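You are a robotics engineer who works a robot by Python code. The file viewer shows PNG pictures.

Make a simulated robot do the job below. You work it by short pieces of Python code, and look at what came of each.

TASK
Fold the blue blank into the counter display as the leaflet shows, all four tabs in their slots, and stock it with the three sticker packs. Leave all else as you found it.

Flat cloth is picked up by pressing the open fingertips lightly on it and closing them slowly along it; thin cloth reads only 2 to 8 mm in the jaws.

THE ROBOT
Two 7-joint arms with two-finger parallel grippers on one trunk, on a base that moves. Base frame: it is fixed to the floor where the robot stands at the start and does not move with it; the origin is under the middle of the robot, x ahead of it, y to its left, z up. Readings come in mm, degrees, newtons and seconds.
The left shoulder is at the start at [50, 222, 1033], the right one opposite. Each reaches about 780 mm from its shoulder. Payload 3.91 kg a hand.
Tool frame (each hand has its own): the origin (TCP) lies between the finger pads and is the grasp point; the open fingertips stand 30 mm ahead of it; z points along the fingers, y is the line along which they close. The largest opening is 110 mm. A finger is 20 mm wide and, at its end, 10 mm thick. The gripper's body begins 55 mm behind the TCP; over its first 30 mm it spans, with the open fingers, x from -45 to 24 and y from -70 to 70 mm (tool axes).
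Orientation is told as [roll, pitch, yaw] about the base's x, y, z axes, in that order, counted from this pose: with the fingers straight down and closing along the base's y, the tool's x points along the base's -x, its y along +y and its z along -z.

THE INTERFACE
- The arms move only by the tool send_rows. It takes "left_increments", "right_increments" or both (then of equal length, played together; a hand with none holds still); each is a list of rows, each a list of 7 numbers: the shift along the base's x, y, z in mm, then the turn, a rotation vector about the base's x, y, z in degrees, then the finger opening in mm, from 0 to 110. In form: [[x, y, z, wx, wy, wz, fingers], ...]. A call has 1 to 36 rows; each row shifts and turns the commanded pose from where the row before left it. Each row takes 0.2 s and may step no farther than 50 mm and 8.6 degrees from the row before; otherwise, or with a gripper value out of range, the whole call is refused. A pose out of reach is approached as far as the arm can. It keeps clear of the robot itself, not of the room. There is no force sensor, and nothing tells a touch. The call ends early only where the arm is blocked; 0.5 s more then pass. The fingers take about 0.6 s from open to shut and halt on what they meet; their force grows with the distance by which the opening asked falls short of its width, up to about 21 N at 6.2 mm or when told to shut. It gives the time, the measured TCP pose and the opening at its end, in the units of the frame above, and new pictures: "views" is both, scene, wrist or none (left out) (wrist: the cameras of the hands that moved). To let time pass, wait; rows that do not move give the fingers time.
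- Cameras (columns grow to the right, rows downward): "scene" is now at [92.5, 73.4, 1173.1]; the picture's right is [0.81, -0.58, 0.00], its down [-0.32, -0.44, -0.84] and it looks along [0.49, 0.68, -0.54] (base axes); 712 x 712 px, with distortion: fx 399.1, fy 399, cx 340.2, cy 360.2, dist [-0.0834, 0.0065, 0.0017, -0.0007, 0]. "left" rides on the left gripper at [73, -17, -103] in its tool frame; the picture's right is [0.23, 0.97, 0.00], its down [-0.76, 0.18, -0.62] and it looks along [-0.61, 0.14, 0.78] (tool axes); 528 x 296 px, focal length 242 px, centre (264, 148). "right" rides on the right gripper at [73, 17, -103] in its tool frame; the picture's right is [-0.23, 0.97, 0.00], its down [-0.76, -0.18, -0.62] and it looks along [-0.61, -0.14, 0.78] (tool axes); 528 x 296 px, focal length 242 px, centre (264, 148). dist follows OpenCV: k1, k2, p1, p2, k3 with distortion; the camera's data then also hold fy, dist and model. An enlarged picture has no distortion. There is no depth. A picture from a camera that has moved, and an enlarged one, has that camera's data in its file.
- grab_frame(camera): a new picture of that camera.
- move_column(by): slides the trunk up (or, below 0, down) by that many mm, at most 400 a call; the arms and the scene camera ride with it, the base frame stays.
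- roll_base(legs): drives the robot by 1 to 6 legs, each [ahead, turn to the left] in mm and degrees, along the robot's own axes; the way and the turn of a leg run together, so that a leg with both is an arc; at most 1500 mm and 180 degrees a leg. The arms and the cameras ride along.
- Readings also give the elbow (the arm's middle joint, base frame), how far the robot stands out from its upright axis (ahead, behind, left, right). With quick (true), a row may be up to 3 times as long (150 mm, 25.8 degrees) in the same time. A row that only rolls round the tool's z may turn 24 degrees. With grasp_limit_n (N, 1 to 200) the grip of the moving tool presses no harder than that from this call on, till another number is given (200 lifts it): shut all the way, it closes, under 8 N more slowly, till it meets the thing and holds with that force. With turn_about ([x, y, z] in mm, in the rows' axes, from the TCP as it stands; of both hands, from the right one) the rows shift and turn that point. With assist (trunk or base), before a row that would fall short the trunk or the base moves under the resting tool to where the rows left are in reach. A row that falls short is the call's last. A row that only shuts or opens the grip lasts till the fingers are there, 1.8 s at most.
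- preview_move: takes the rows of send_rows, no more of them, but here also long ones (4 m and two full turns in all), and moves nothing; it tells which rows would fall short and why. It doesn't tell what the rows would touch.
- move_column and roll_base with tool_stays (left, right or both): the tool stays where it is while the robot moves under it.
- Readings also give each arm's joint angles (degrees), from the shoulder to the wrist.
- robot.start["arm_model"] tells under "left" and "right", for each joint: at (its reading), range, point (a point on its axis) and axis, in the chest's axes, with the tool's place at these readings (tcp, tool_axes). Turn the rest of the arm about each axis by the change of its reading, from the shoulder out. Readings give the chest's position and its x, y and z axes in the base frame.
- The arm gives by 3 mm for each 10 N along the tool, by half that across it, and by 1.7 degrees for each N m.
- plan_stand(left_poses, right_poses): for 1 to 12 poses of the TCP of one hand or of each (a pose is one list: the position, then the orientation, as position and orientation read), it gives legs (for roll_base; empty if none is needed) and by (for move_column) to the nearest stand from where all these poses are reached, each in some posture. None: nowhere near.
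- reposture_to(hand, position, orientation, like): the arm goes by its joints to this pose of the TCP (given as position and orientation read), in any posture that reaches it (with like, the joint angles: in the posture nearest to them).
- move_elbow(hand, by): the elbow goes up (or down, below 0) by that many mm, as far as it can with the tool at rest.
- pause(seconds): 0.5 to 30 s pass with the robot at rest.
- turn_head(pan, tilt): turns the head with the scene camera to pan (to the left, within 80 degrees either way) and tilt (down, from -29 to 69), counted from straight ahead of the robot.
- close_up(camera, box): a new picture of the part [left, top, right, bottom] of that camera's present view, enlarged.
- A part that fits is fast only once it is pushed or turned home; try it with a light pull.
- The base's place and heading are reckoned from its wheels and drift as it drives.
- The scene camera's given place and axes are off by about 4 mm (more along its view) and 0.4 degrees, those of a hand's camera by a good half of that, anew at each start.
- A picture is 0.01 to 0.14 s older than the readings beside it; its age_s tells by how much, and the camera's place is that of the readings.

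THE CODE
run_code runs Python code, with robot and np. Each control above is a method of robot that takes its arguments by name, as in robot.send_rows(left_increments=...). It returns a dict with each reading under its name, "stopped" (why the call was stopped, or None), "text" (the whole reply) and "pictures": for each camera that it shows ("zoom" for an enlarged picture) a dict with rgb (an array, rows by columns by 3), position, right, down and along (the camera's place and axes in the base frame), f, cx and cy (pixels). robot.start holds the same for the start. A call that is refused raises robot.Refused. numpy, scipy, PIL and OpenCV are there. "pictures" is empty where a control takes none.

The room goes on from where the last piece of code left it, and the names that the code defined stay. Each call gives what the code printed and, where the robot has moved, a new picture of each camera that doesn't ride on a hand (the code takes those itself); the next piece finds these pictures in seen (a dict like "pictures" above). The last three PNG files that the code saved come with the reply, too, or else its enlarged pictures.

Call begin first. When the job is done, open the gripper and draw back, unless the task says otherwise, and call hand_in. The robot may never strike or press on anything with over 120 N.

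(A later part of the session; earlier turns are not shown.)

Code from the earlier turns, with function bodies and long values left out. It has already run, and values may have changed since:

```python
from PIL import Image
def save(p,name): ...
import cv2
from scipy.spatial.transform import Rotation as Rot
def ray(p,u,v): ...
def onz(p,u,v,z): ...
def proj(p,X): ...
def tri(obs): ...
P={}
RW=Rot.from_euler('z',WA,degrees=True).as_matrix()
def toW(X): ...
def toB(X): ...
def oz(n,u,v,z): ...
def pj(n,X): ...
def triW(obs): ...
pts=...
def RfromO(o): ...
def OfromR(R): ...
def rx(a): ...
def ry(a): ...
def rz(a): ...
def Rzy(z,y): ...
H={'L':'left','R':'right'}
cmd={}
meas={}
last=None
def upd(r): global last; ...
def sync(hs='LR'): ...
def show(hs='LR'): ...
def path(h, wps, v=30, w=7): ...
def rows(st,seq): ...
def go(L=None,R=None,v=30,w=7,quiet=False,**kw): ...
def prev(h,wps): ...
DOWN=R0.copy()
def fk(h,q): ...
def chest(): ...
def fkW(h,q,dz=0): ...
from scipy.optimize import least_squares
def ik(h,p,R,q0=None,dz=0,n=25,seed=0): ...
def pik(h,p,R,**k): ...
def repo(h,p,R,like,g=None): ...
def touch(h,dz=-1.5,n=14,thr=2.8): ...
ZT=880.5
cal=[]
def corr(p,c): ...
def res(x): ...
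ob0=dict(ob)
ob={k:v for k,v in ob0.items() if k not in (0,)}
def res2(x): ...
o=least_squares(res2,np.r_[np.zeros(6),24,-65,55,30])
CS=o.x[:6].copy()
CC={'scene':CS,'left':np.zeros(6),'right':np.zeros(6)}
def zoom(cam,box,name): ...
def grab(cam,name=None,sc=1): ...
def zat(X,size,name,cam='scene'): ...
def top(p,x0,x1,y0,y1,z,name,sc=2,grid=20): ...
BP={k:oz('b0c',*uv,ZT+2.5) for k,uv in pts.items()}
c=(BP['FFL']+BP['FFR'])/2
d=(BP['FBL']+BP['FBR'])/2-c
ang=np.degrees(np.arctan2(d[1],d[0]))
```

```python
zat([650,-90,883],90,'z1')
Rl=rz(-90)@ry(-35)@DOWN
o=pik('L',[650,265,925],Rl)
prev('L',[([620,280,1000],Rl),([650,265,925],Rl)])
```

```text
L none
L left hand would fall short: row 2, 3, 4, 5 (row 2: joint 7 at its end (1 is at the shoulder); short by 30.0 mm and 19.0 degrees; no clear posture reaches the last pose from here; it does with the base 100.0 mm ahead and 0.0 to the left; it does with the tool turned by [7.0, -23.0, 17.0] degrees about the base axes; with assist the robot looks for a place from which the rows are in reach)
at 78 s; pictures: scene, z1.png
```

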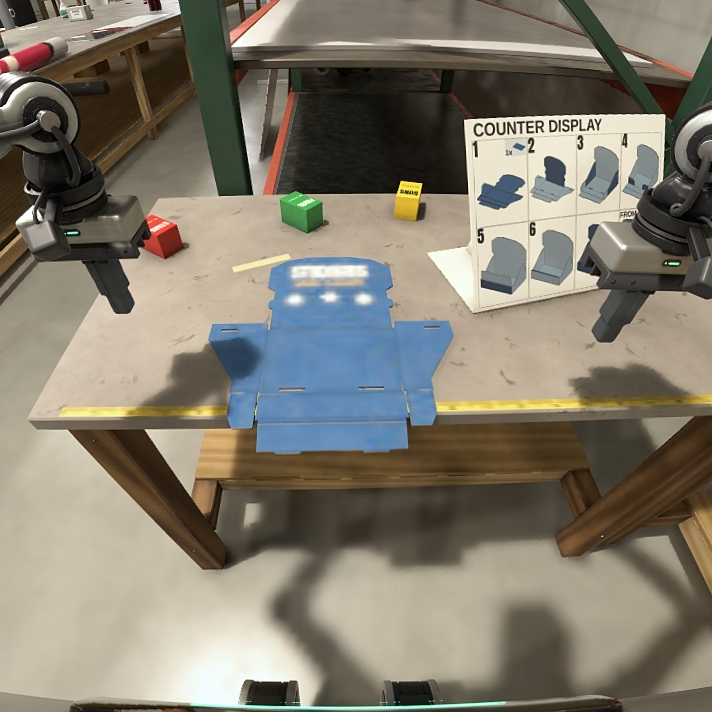

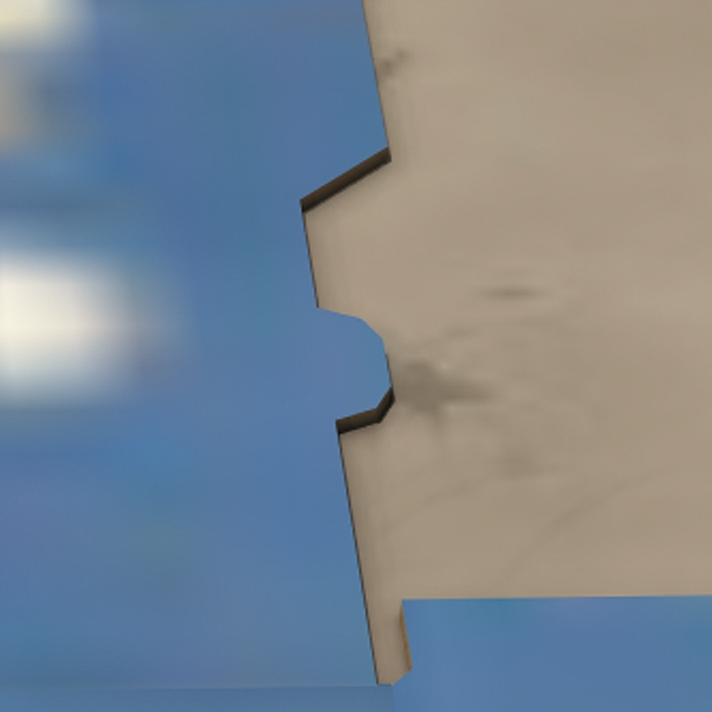

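```python
print('pin start');pik('R',[490,11,912],DOWN)
print('pin end');pik('R',[498,-45,912],rz(90)@DOWN)
FWD=ry(-90)@DOWN   # fingers ahead, camera below
print(FWD)
for nm,Rr in [('camdown',FWD),('camup',rx(180)@FWD),('camleft',rx(90)@FWD),('camright',rx(-90)@FWD)]:
    print(nm,Rr[:,0]); pik('L',[385,190,865],Rr,n=12); pik('L',[385,0,1020],Rr,n=12)
```

```text
pin start
R margin 29 [77, 6, -92, 67, 80, -82, 62] elb [ 341. -232. 1145.]
R margin 28 [82, 5, -100, 67, -94, 77, -117] elb [ 345. -230. 1166.]
R margin 24 [68, 5, -77, 67, 66, -91, 60] elb [ 329. -228. 1105.]
pin end
R margin 35 [79, 15, -94, 73, 81, -80, -31] elb [ 337. -279. 1153.]
R margin 25 [69, 14, -78, 73, 69, -90, -33] elb [ 325. -276. 1109.]
R margin 22 [81, 14, -98, 73, -95, 78, 150] elb [ 339. -278. 1163.]
R margin 15 [58, 10, -60, 73, 53, -100, -39] elb [ 306. -257. 1062.]
[[-0.  0.  1.]
 [ 0.  1.  0.]
 [-1.  0. -0.]]
camdown [-0.  0. -1.]
L margin 36 [-27, 16, -19, 108, 69, 27, -62] elb [-59. 300. 946.]
L margin 36 [-2, 43, -59, 108, -81, -62, 113] elb [ 55. 414. 982.]
L margin 24 [0, 5, -59, 120, 107, 64, -119] elb [ 64. 234. 913.]
L margin 24 [4, 8, -62, 120, -71, -68, 63] elb [ 83. 245. 915.]
camup [-0.  0.  1.]
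L margin 36 [-14, 36, -43, 108, 91, 50, 112] elb [ 10. 387. 966.]
L margin 36 [-20, 29, -32, 108, -96, -41, -68] elb [-22. 357. 956.]
L margin 36 [9, 47, -74, 108, -76, -71, -65] elb [ 96. 427. 997.]
L margin 36 [-5, 42, -55, 108, -83, -59, -67] elb [ 45. 409. 978.]
L margin 24 [1, 6, -60, 120, 107, 65, 61] elb [ 68. 236. 913.]
L margin 24 [4, 7, -62, 120, -72, -68, -118] elb [ 81. 243. 915.]
camleft [-0.  1. -0.]
L margin 36 [-20, 29, -33, 108, -96, -41, 22] elb [-22. 358. 956.]
L margin 36 [17, 48, -84, 108, -72, -76, 27] elb [ 120.  430. 1007.]
L margin 36 [-5, 42, -55, 108, -83, -59, 23] elb [ 44. 409. 978.]
L margin 25 [-30, 2, -8, 108, 35, 15, -126] elb [-79. 234. 944.]
L margin 24 [1, 6, -60, 120, -73, -65, -28] elb [ 68. 237. 913.]
L margin 23 [-5, 2, -55, 120, 104, 58, 149] elb [ 36. 216. 913.]
camright [-0. -1. -0.]
L margin 36 [-24, 22, -25, 108, 77, 33, 24] elb [-44. 329. 949.]
L margin 36 [-11, 38, -46, 108, 93, 53, 22] elb [ 20. 394. 969.]
L margin 25 [-28, 12, -15, 108, -118, -22, -147] elb [-68. 279. 944.]
L margin 22 [-31, -1, -5, 108, 21, 13, 66] elb [-81. 217. 945.]
L margin 24 [1, 6, -60, 120, 107, 65, -28] elb [ 68. 236. 913.]
L margin 22 [-4, 3, -56, 120, -75, -60, 150] elb [ 45. 222. 913.]
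at 78 s; pictures: none, as the robot has not moved
```

```python
go(R=[([420,-230,1080],DOWN)],L=[([420,330,1080],DOWN)])
o=pik('R',[420,-230,1080],DOWN,q0=[100,50,-95,105,95,-90,45])
repo('R',[420,-230,1080],DOWN,o[0][1])
Rp=rz(1.2)@DOWN
go(R=[([490,11,1000],Rp,104),([490,11,920],)])
```

```text
L p [ 419.   330.7 1078.6] err [-1.   0.7 -1.4] rerr [-0.  -0.1 -0.1] g 0.0 q [114, 67, -109, 106, -81, 90, -143] elb [ 176.  489. 1263.]
R p [ 418.7 -231.  1079.2] err [-1.3 -1.  -0.8] rerr [0. 0. 0.] g 0.1 q [105, 54, -98, 109, -80, 91, -126] elb [ 233. -454. 1262.]
R margin 25 [106, 54, -99, 108, 100, -90, 54] elb [ 233. -450. 1265.]
R p [ 419.5 -230.3 1080.3] err [-0.5 -0.3  0.3] rerr [ 0.  -0.1 -0. ] g 0.1 q [105, 54, -98, 109, 100, -92, 54] elb [ 238. -453. 1258.]
R p [490.6  13.8 918.6] err [ 0.6  2.8 -1.4] rerr [ 0.1  0.  -0.2] g 104.0 q [85, 4, -103, 67, 90, -76, 62] elb [ 346. -227. 1177.]
at 87 s; pictures: scene
```

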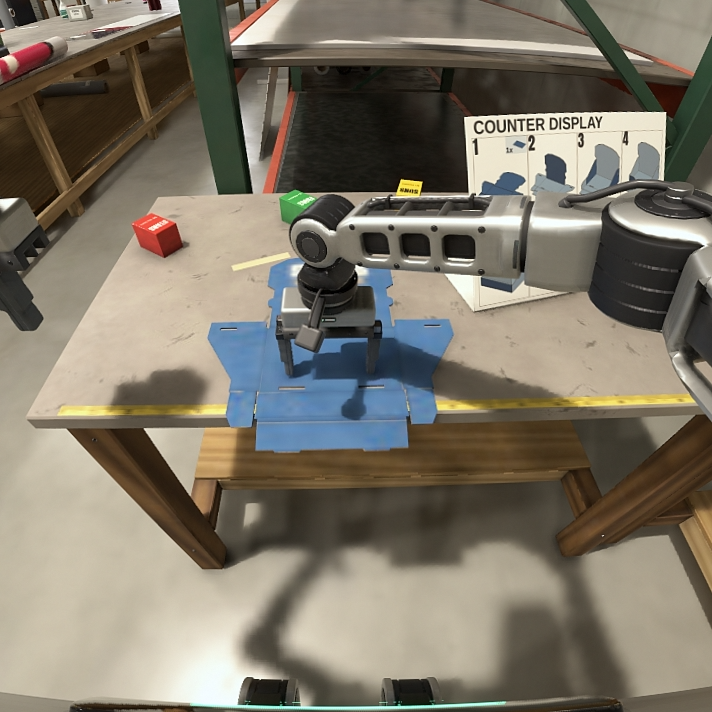

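```python
go(R=[([490,11,909.5],)],v=4)
go(R=[([545,35,909.5],)],v=8)
zat([550,30,883],480,'z1')
```

```text
R p [490.2  12.4 912.7] err [0.2 1.4 3.2] rerr [-0.1 -0.3 -0.2] g 104.1 q [84, 4, -103, 67, 90, -76, 62] elb [ 344. -228. 1174.]
R p [544.6  33.2 912.6] err [-0.4 -1.8  3.1] rerr [-0.1 -0.2 -0.2] g 104.0 q [81, -9, -100, 37, 92, -78, 46] elb [ 338. -156. 1161.]
at 90 s; pictures: scene, z1.png
```

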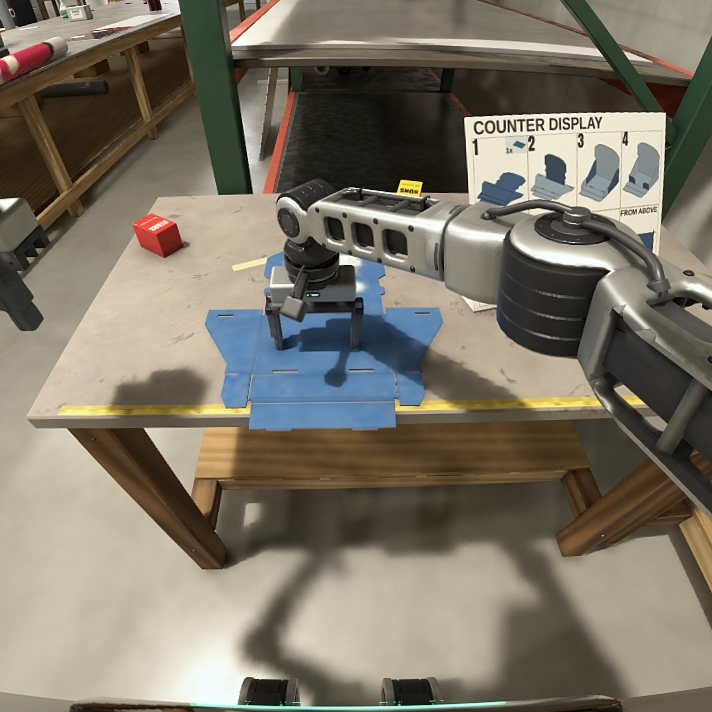

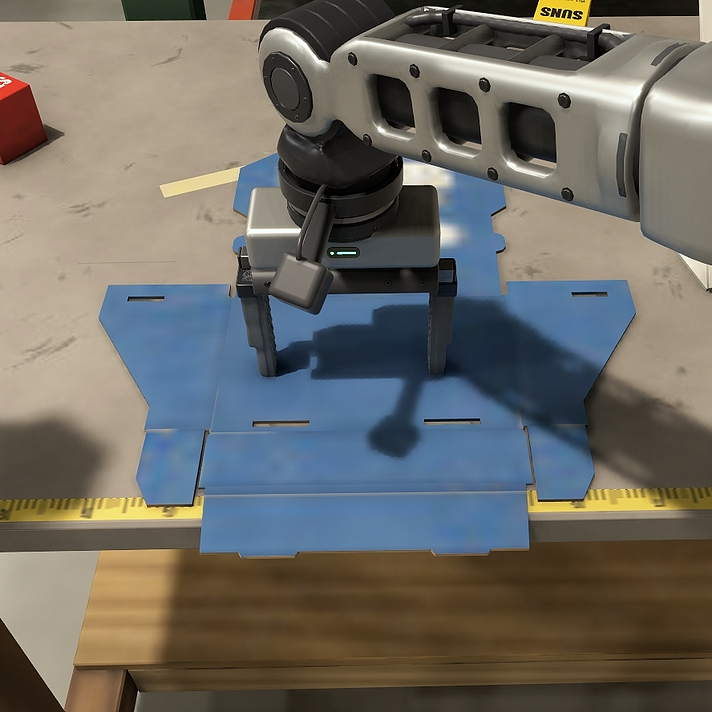

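```python
print(oz('z1',106,285,883),oz('z1',627,281,883),oz('z1',281,423,883),oz('z1',453,421,883))
go(R=[([545,35,909.5],rz(46)@DOWN)],v=8,w=3)
zat([550,30,883],560,'z1')
```

```text
[630.6 222.7 883. ] [ 632.1 -171.   883. ] [492.9  78.8 883. ] [493.8 -33.3 883. ]
R p [544.5  35.1 913.1] err [-0.5  0.1  3.6] rerr [ 0.  -0.1 -0.6] g 103.2 q [80, -10, -98, 36, 90, -78, 1] elb [ 335. -153. 1160.]
at 93 s; pictures: scene, z1.png
```

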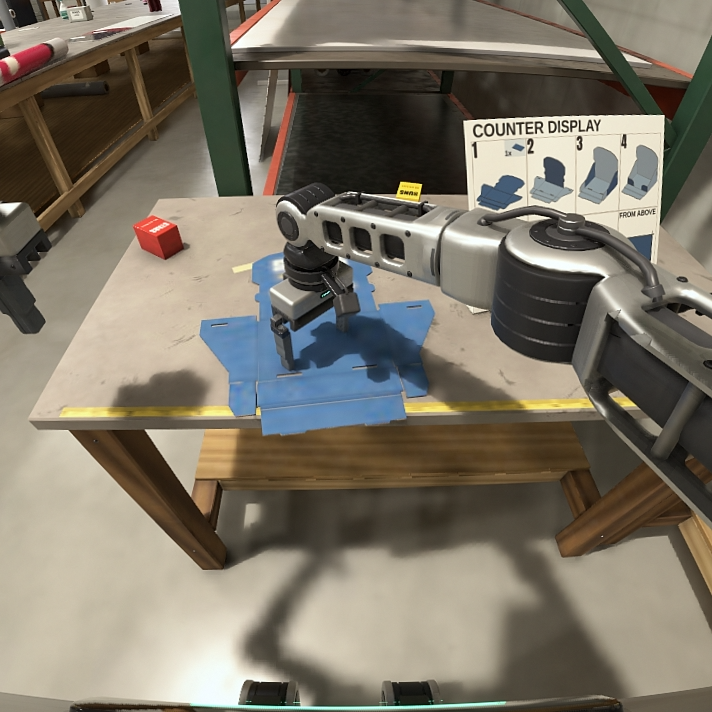

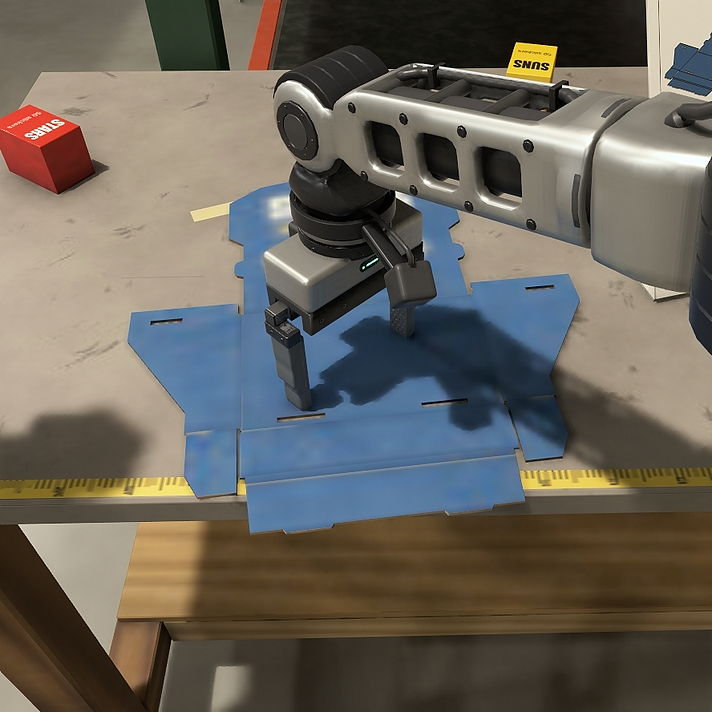

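```python
go(R=[([545,35,909.5],rz(0)@DOWN)],v=8,w=3)
go(R=[([545,30,920],),([590,22,920],)])
go(R=[([590,22,909],)],v=4)
go(R=[([510,22,909],)],v=8)
zat([520,20,883],520,'z1')
```

```text
R p [544.3  34.8 913.1] err [-0.7 -0.2  3.6] rerr [0.  0.  0.7] g 103.2 q [80, -10, -96, 36, 87, -79, 45] elb [ 335. -153. 1159.]
R p [572.3  25.4 920.1] err [-17.7   3.4   0.1] rerr [ 0.1 -0.  -0.2] g 104.1 q [80, -20, -98, 12, 93, -80, 31] elb [ 320. -104. 1159.]
R p [569.4  26.5 912.1] err [-20.6   4.5   3.1] rerr [-0.1 -0.4 -0.1] g 104.3 q [79, -20, -102, 11, 96, -78, 31] elb [ 317. -101. 1156.]
R p [494.   26.1 912. ] err [-16.    4.1   3. ] rerr [-0.  -0.6 -0.1] g 103.9 q [85, 1, -105, 64, 92, -74, 62] elb [ 348. -213. 1182.]
at 102 s; pictures: scene, z1.png
```

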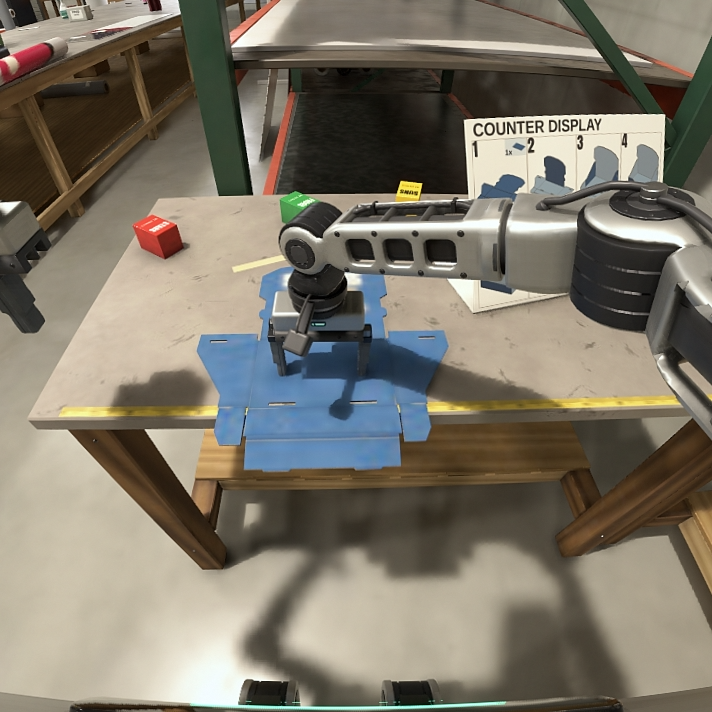

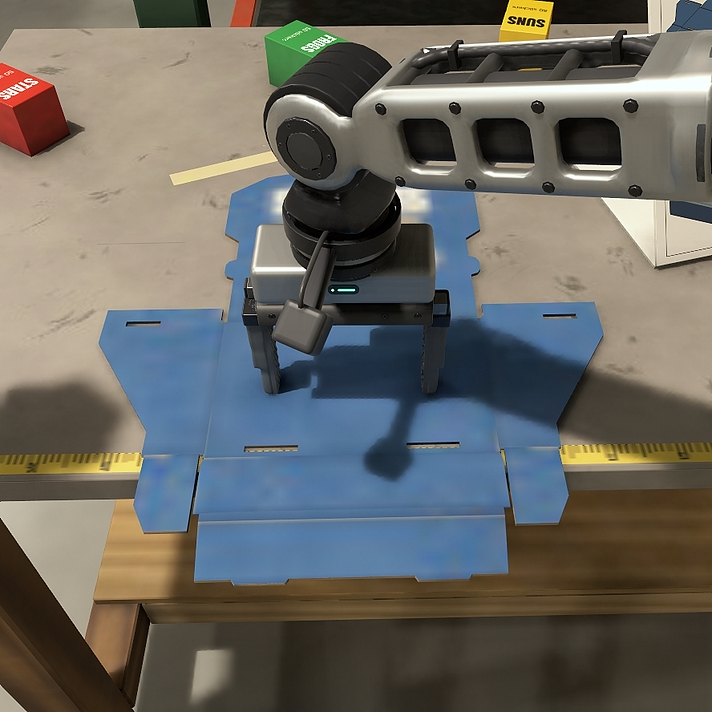

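```python
print(last['text'][:300])
cmd['R'][0]=np.array([494.,26,909])
def go(L=None,R=None,v=30,w=7,quiet=False,tol=9,**kw):
    S={h:path(h,x,v,w) for h,x in (('L',L),('R',R)) if x}
    n=max(len(s) for s in S.values())
    for s in S.values(): s+= [s[-1]]*(n-len(s))
    for i in range(0,n,36):
        a={H[h]+'_increments':rows(cmd[h],s[i:i+36]) for h,s in S.items()}
        r=robot.send_rows(**a,**kw); upd(r)
        for h,s in S.items(): cmd[h]=list(s[i:i+36][-1])
        bad=[h for h in S if np.linalg.norm(meas[h][0]-cmd[h][0])>tol or Rot.from_matrix(meas[h][1]@cmd[h][1].T).magnitude()>0.07]
        extra=[l for l in r['text'].split('\n') if 'short' in l or 'block' in l]
        if r['stopped'] or bad or extra:
            print('STOPPED',r['stopped'],extra); print(r['text']); show(''.join(S)); sync(''.join(S)); raise RuntimeError('stopped')
    if not quiet: show(''.join(S))
    return r
M=dict(fsL=(7.3,55.7),fsR=(7.3,-55.7),slL=(130.2,164.7),slR=(130.2,-164.7),sL=(145.5,195.3),sR=(145.5,-195.3),FFL=(0,101),FFR=(0,-101),FBL=(130.5,101),FBR=(130.5,-101))
def fitpose(n,d,z=883):
    global BO,BA
    A=np.array([M[k] for k in d]);B=np.array([oz(n,*uv,z)[:2] for uv in d.values()])
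    a=A-A.mean(0);b=B-B.mean(0);th=np.arctan2((a[:,0]*b[:,1]-a[:,1]*b[:,0]).sum(),(a*b).sum())
    Rm=rz(np.degrees(th))[:2,:2];t=B.mean(0)-Rm@A.mean(0)
    BO=np.r_[t,ZT];BA=np.degrees(th);print('origin',BO,'ang',round(BA,2),'res',(A@Rm.T+t-B).ravel())
def bw(x,y,z=0): return BO+rz(BA)@np.array([x,y,z],float)
def wb(X): return rz(-BA)@(np.array(X)-BO)
fitpose('z1',dict(fsL=(271,448),fsR=(433,445),sL=(107,310),sR=(594,303)))
go(R=[([494,26,920],),([520,26,920],)])
go(R=[([520,26,909],)],v=4)
go(R=[([468,26,909],)],v=8)
zat([480,20,883],520,'z1')
```

```text
t: 102.1
left_position: [188.9, 764.0, 1078.5]
left_orientation: [0.1, 0.1, 17.4]
left_gripper_width: 0.0
left_joint angles: [116.0, 67.0, -111.0, 105.5, -79.6, 90.5, -142.9]
left_elbow: [-86.0, 841.2, 1262.5]
right_position: [353.3, 496.4, 912.0]
right_orientation: [0.0, -0.6, 17.4]
right_gripper_w
origin [430.9  23.4 880.5] ang 0.9 res [ 0.   0.7  0.1  0.9 -0.6 -1.5  0.5 -0.1]
R p [518.1  27.5 919.9] err [-1.9  1.5 -0.1] rerr [0. 0. 0.] g 104.0 q [84, -2, -103, 54, 93, -76, 56] elb [ 346. -195. 1176.]
R p [518.4  26.1 911.9] err [-1.6  0.1  2.9] rerr [-0.  -0.1  0. ] g 104.0 q [84, -2, -104, 53, 93, -76, 55] elb [ 345. -192. 1174.]
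R p [468.   25.2 912.5] err [ 0.  -0.8  3.5] rerr [ 0.  -0.5  0.1] g 103.9 q [85, 4, -105, 72, 90, -74, 68] elb [ 347. -226. 1182.]
at 105 s; pictures: scene, z1.png
```

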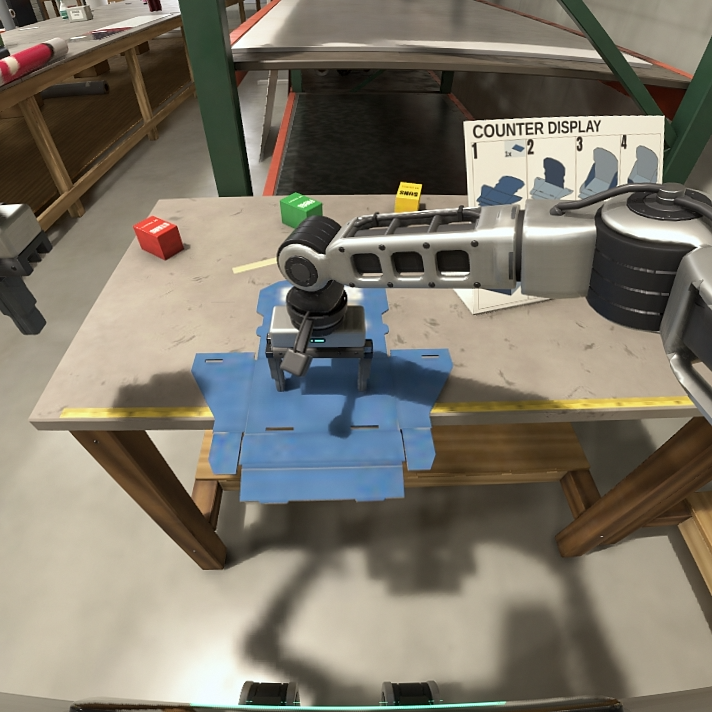

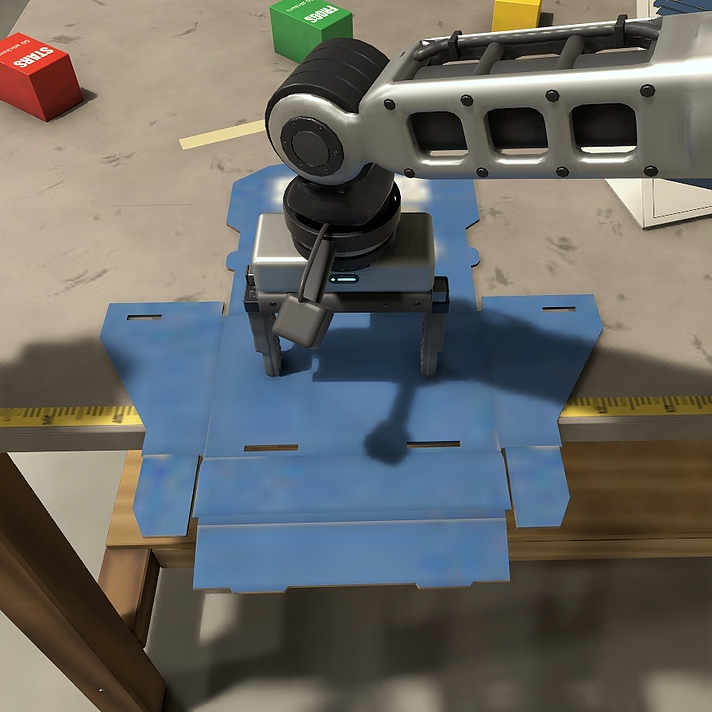

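```python
fitpose('z1',dict(fsL=(271,447),fsR=(433,444),sL=(108,303),sR=(594,295)))
print(oz('z1',60,431,ZT),oz('z1',650,422,ZT))
def TP(yaw,down,roll=0):
    # fingers along heading yaw, 'down' degrees below level; roll 0 = camera on top
    z=rz(yaw)@ry(down)@np.array([1.,0,0]); x=rz(yaw)@ry(down)@np.array([0,0,1.])
    return np.stack([x,np.cross(z,x),z],1)@rz(roll)
def tcp(tip,R): return np.array(tip,float)-30*R[:,2]
R1=TP(-60,28);R2=TP(-85,20)
pik('L',tcp(bw(265,90,16),R1),R1)
pik('L',tcp(bw(130,90,140),R2),R2)
pik('L',tcp(bw(80,90,130),R2),R2)
```

```text
origin [392.5  23.2 880.5] ang 0.97 res [-0.1  0.5  0.2  0.5 -0.3 -1.8  0.3  0.7]
[414.6 228.4 880.5] [ 419.2 -187.5  880.5]
L margin 44 [54, 26, -54, 46, -64, 47, -77] elb [ 281.  337. 1061.]
L margin 44 [69, 30, -93, 46, -21, 38, -92] elb [ 302.  351. 1113.]
L margin 42 [48, 19, -31, 46, 93, -56, 106] elb [ 273.  311. 1034.]
L margin 42 [47, 19, -29, 46, -89, 57, -74] elb [ 273.  308. 1032.]
L margin 54 [57, 48, -60, 79, -45, 61, -79] elb [ 236.  431. 1105.]
L margin 49 [50, 44, -48, 79, -54, 66, -74] elb [ 232.  420. 1079.]
L margin 41 [42, 37, -30, 79, 112, -74, 111] elb [ 228.  392. 1042.]
L margin 6 [105, 42, -140, 79, -158, -54, 60] elb [ 280.  410. 1257.]
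L margin 51 [76, 59, -95, 93, -20, 46, -94] elb [ 219.  466. 1171.]
L margin 51 [48, 55, -55, 93, -47, 56, -76] elb [ 198.  455. 1096.]
L margin 51 [39, 50, -41, 93, -57, 62, -71] elb [ 191.  440. 1063.]
L margin 45 [31, 42, -27, 93, 113, -70, 114] elb [ 186.  415. 1029.]
at 105 s; pictures: none, as the robot has not moved
```

```python
go(R=[([468,26,930],),(bw(-3,0,48),rz(BA)@DOWN,40),(bw(-3,0,37),)])
wl=[([480,300,1060],rz(100)@DOWN),(tcp(bw(240,150,70),R1),R1),(tcp(bw(250,135,18),R1),R1)]
prev('L',wl); go(L=wl)
zat([540,80,900],520,'z1'); grab('left','l',2)
```

```text
R p [388.   22.4 915.7] err [-1.5 -0.8 -1.8] rerr [-0.1 -0.2  0. ] g 40.4 q [88, 9, -107, 94, 86, -72, 85] elb [ 344. -254. 1193.]
L every row is in reach
L p [624.5 186.  913.5] err [-2.4  0.6  0.9] rerr [0.1 0.1 0. ] g 0.0 q [64, 38, -82, 53, -32, 41, -88] elb [ 274.  386. 1100.]
at 113 s; pictures: scene, z1.png, l.png
```

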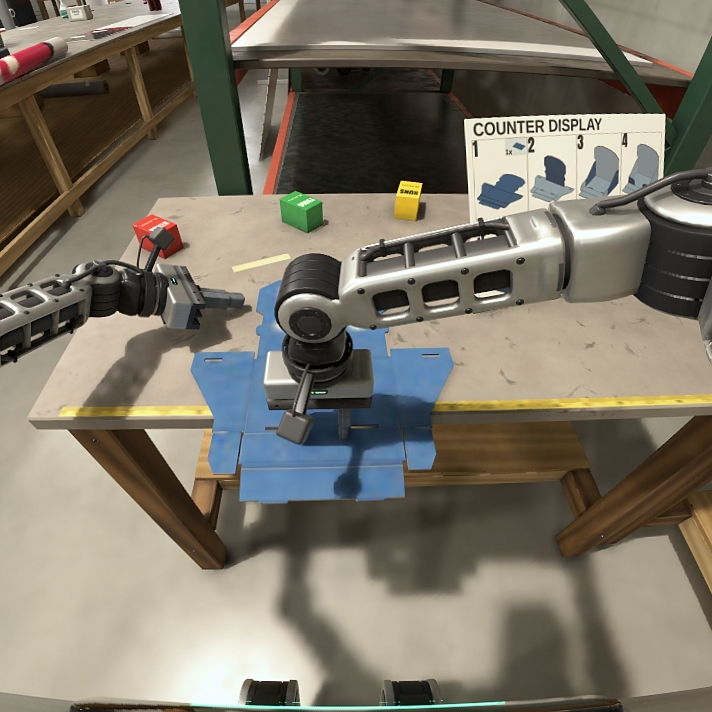

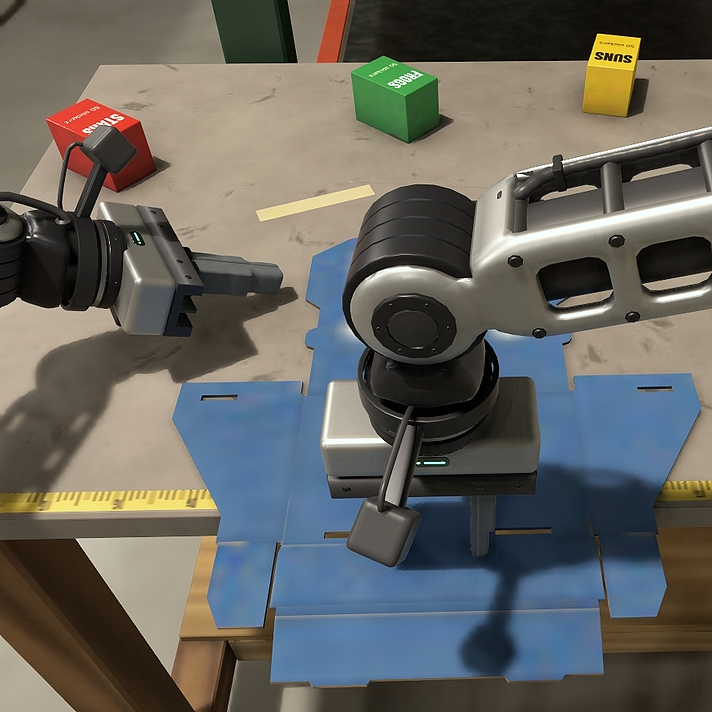

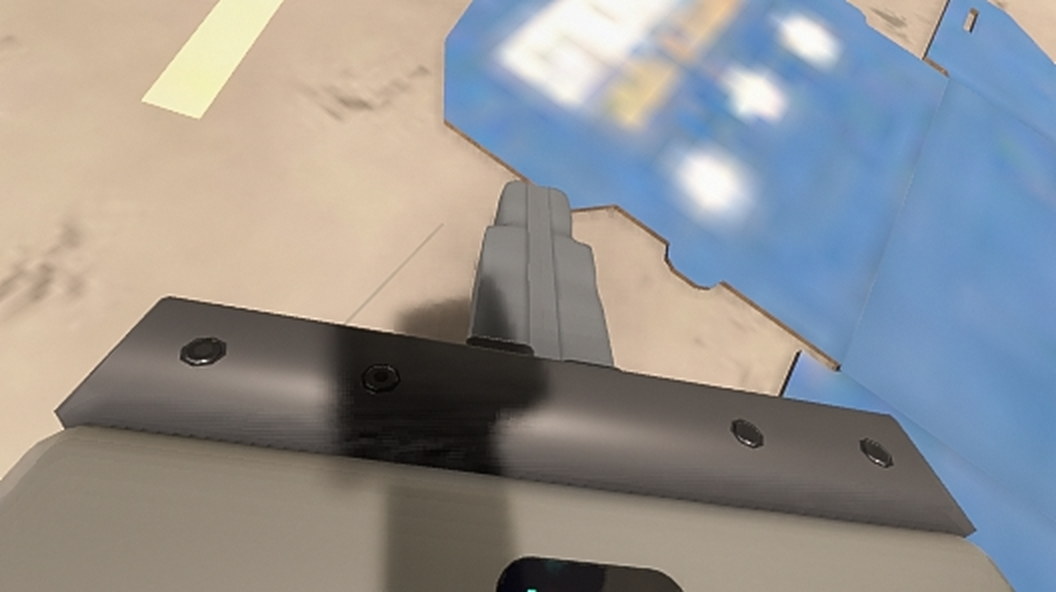

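```python
go(R=[(bw(-3,0,27.5),)],v=1.5)
robot.pause(seconds=0.5)
zat([540,80,900],520,'z1'); grab('left','l',2)
```

```text
R p [387.5  22.9 907.2] err [-1.9 -0.3 -0.8] rerr [-0.2 -0.1  0.1] g 40.4 q [87, 8, -108, 93, 86, -72, 84] elb [ 347. -248. 1187.]
at 115 s; pictures: scene, z1.png, l.png
```

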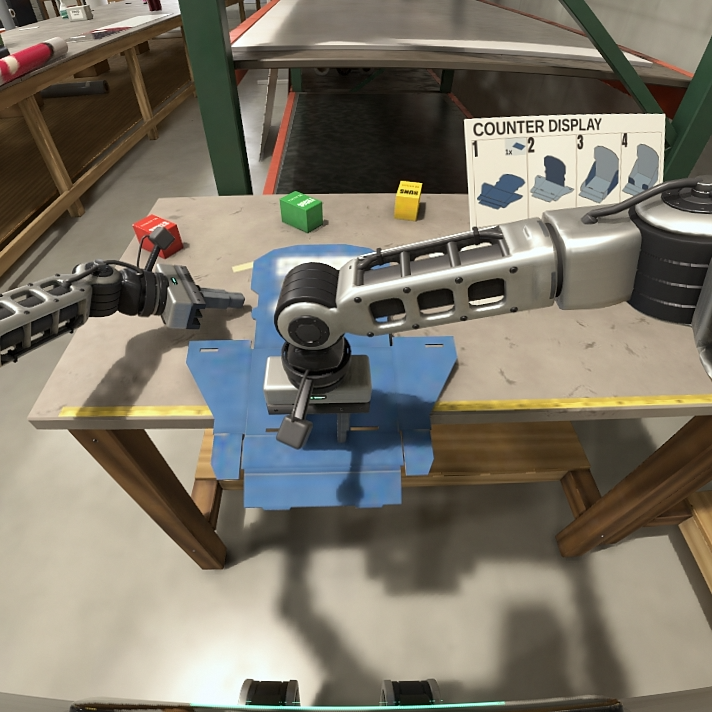

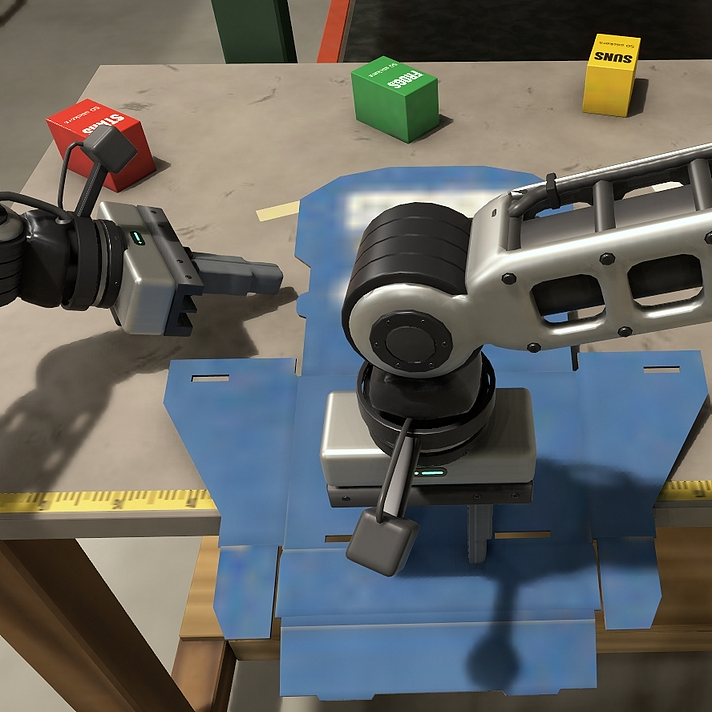

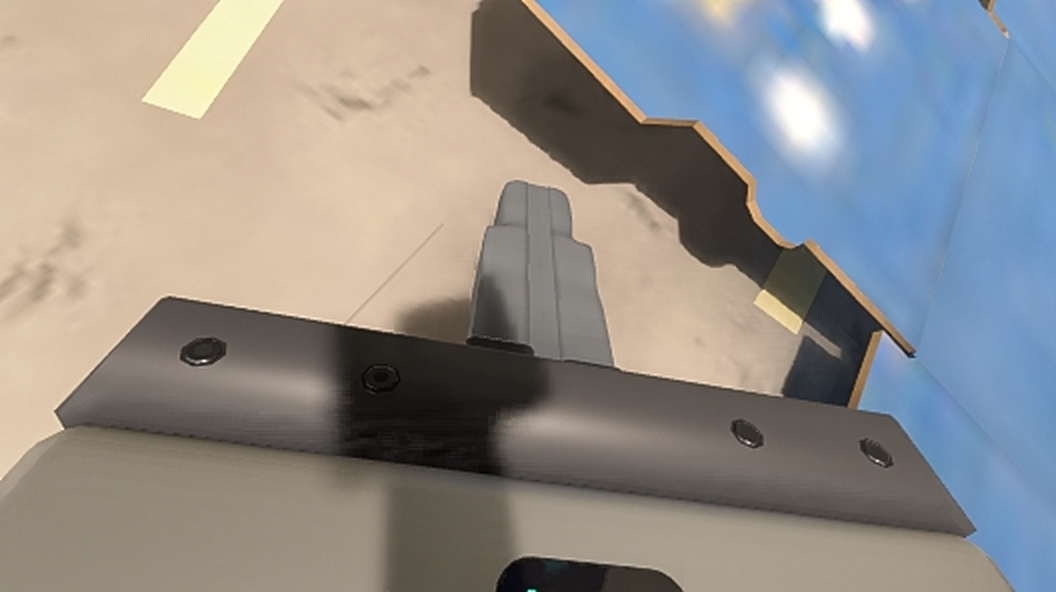

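```python
X,e=triW([('z1',296,259),('l',644/2,120/2)]);print(wb(X),e)
X,e=triW([('z1',301,376),('l',914/2,354/2)]);print(wb(X),e)
```

```text
[234.7 111.2  51.6] [2.2, 2.2]
[127.2  98.2  27.1] [1.2, 1.2]
at 115 s; pictures: none, as the robot has not moved
```

```python
go(L=[(tcp(bw(277,88,17),R1),R1),(tcp(bw(275,88,30),R1),R1)],v=8)
grab('left','l0',2)
go(R=[(bw(-3,0,45),)],v=3)
Rpin=rz(BA)@ry(-25)@DOWN
go(R=[(tcp(bw(0,0,45),Rpin),Rpin,90),(tcp(bw(52,0,35),Rpin),)],v=15)
zat([540,80,900],520,'z1'); grab('left','l',2)
```

```text
L p [652.  141.  925.2] err [-0.7  2.2  0.6] rerr [0.1 0.1 0. ] g 0.0 q [67, 29, -84, 46, -34, 40, -84] elb [ 304.  349. 1108.]
R p [387.   21.7 924.3] err [-2.4 -1.5 -1.2] rerr [ 0.  -0.3  0.1] g 40.4 q [89, 9, -106, 94, 87, -74, 85] elb [ 345. -250. 1199.]
R p [429.4  23.8 941.7] err [-2.3 -0.1 -1. ] rerr [-0.3 -0.   0.1] g 89.7 q [94, 7, -113, 102, 63, -70, 103] elb [ 349. -241. 1229.]
at 121 s; pictures: scene, l0.png, z1.png, l.png
```

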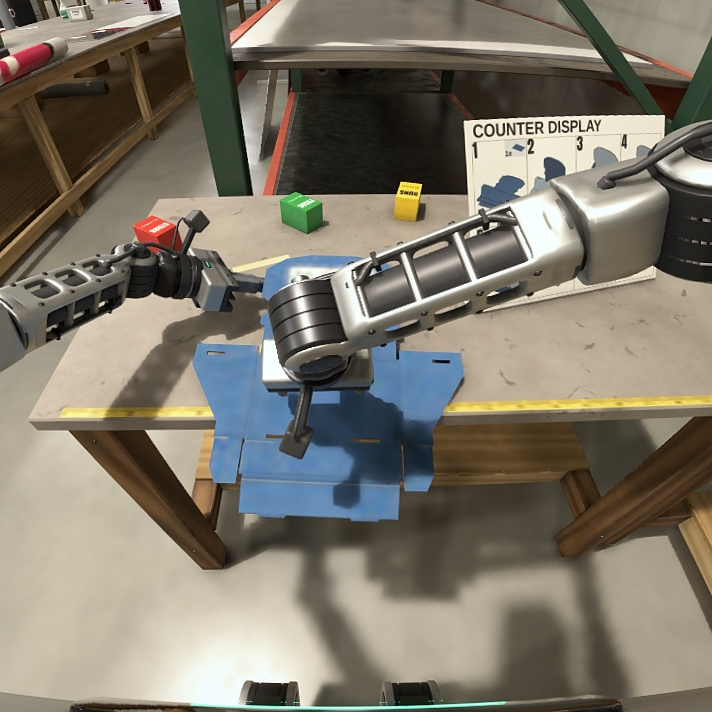

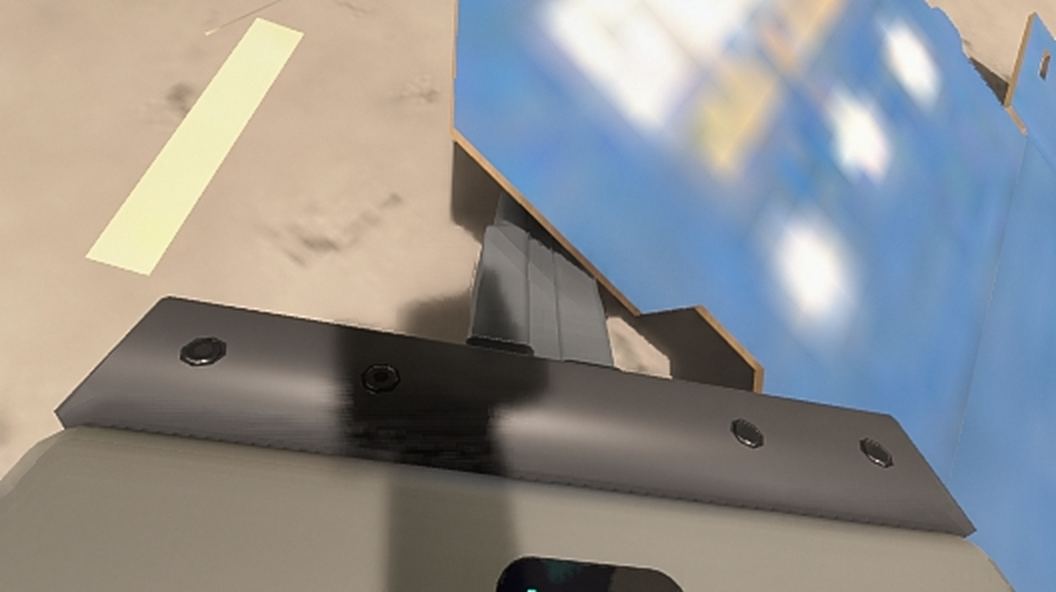

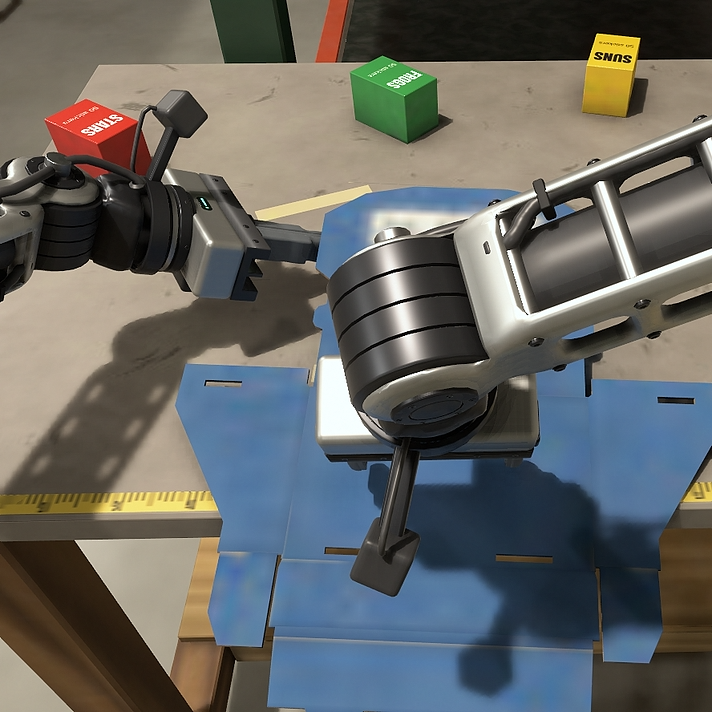

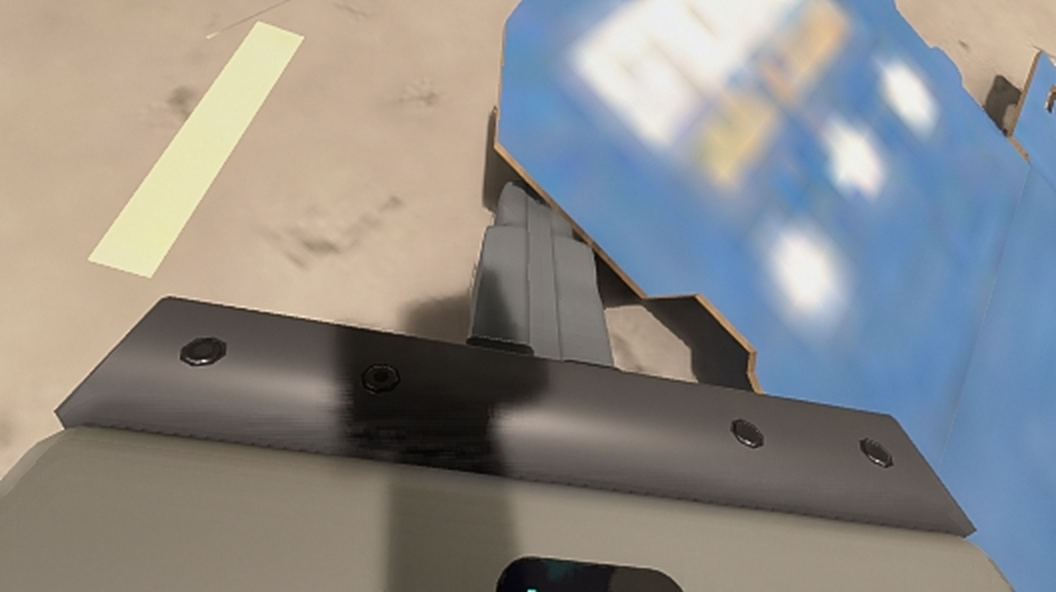

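```python
go(R=[(tcp(bw(55,-3,12),Rpin),)],v=8)
go(R=[(tcp(bw(55,-3,2),Rpin),)],v=2.5)
zat([520,40,900],520,'z1'); grab('left','l',2); grab('right','r',2)
```

```text
R p [432.4  21.6 920.5] err [-2.4  0.6  0.8] rerr [-0.2 -0.   0.1] g 89.7 q [92, 7, -115, 100, 60, -69, 103] elb [ 347. -243. 1210.]
R p [432.9  21.2 914.3] err [-1.9  0.2  4.6] rerr [ 0.1 -0.4  0.2] g 89.3 q [92, 6, -116, 100, 59, -68, 104] elb [ 347. -239. 1212.]
at 123 s; pictures: scene, z1.png, l.png, r.png
```

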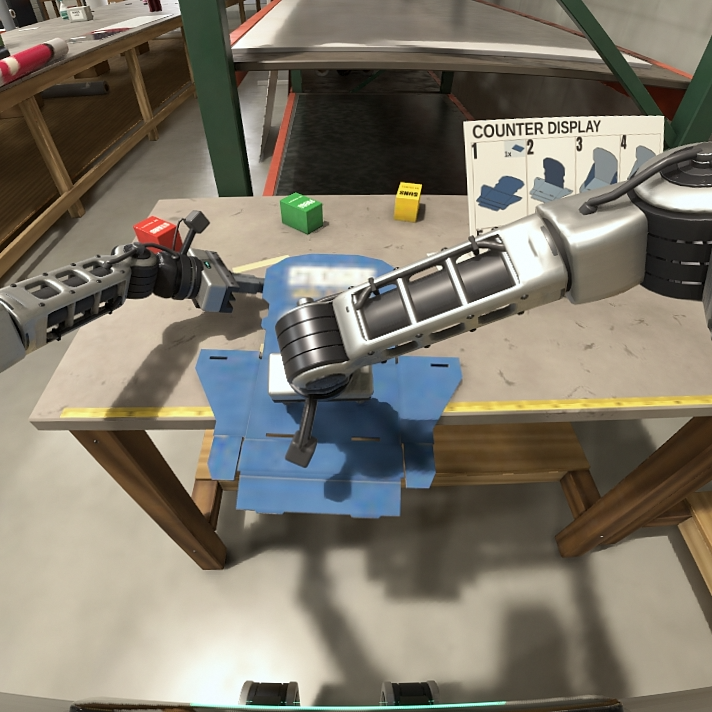

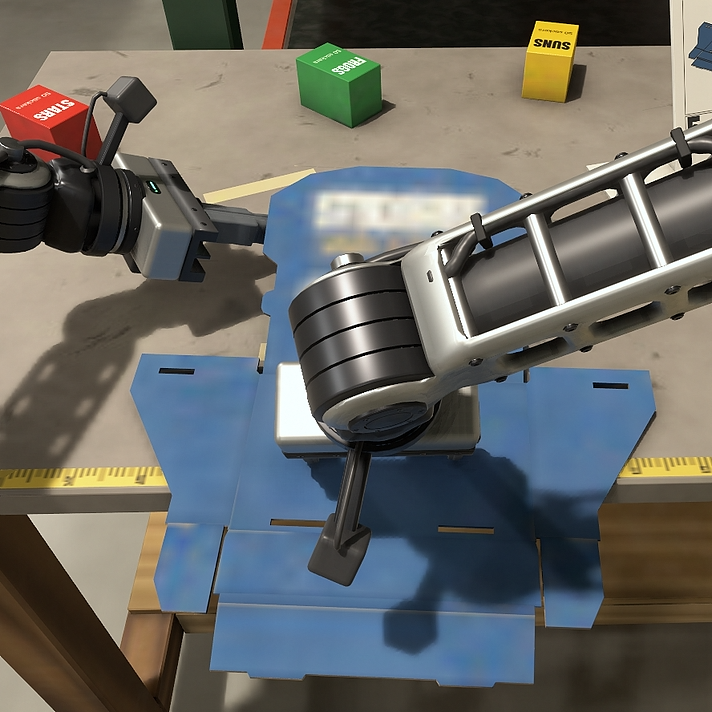

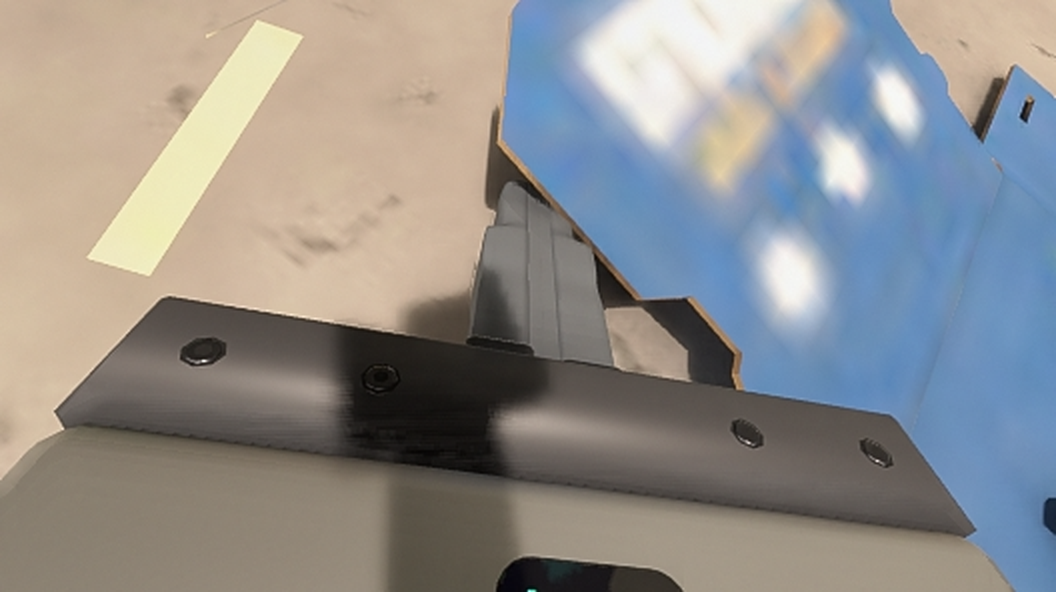

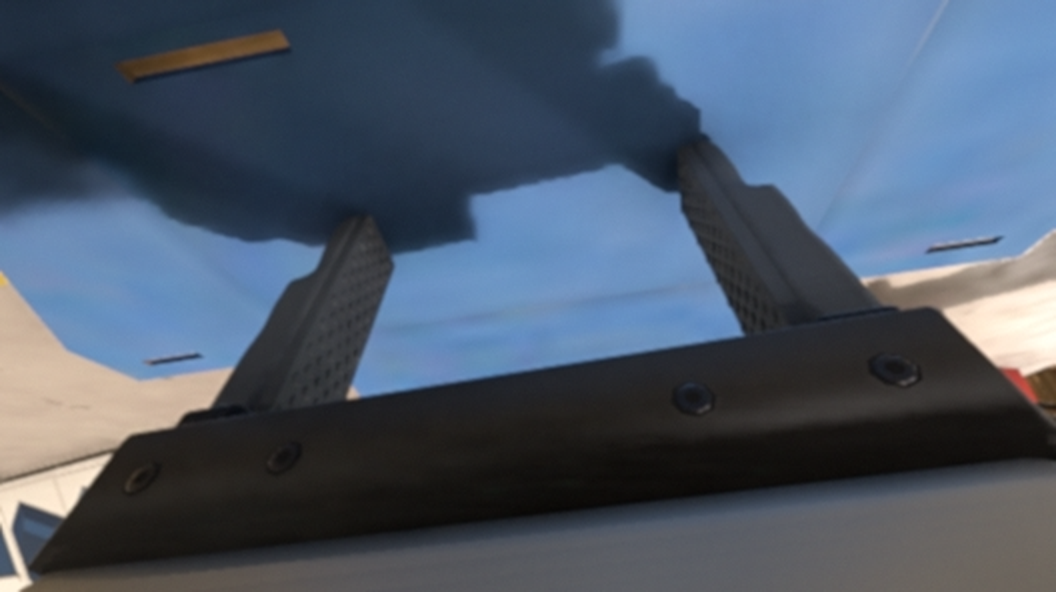

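```python
fitpose('z1',dict(fsL=(298,523),fsR=(466,530),sL=(143,354),sR=(649,370)))
def backpush(phi,yaw,down,r=138,off=15,depth=28):
    Rr=TP(yaw+BA,down); f=np.radians(phi)
    c=bw(130.5+r*np.cos(f)+off*np.sin(f),113,1+r*np.sin(f)-off*np.cos(f))
    return (tcp(c+depth*Rr[:,2],Rr),Rr)
print(wb(meas['L'][0]+30*meas['L'][1][:,2]), wb(backpush(24,-60,28)[0]+30*backpush(24,-60,28)[1][:,2]))
wl=[backpush(*a) for a in [(25,-60,27),(35,-66,22),(45,-72,18),(55,-78,15),(65,-82,15),(75,-85,15),(85,-87,15),(90,-87,15)]]
prev('L',wl)
go(L=wl[:4],v=8,w=3)
zat([520,40,950],520,'z1'); grab('left','l',2)
```

```text
origin [382.5  22.3 880.5] ang -2.79 res [ 4.7  0.6  5.4  0.2 -5.7 -4.5 -4.5  3.6]
[276.4 108.9  29.4] [275.   91.6  30.3]
L every row is in reach
L p [607.2 126.3 988.5] err [-2.2  0.   2. ] rerr [0.2 0.1 0.1] g 0.0 q [66, 29, -75, 42, -27, 66, -98] elb [ 300.  350. 1106.]
at 125 s; pictures: scene, z1.png, l.png
```

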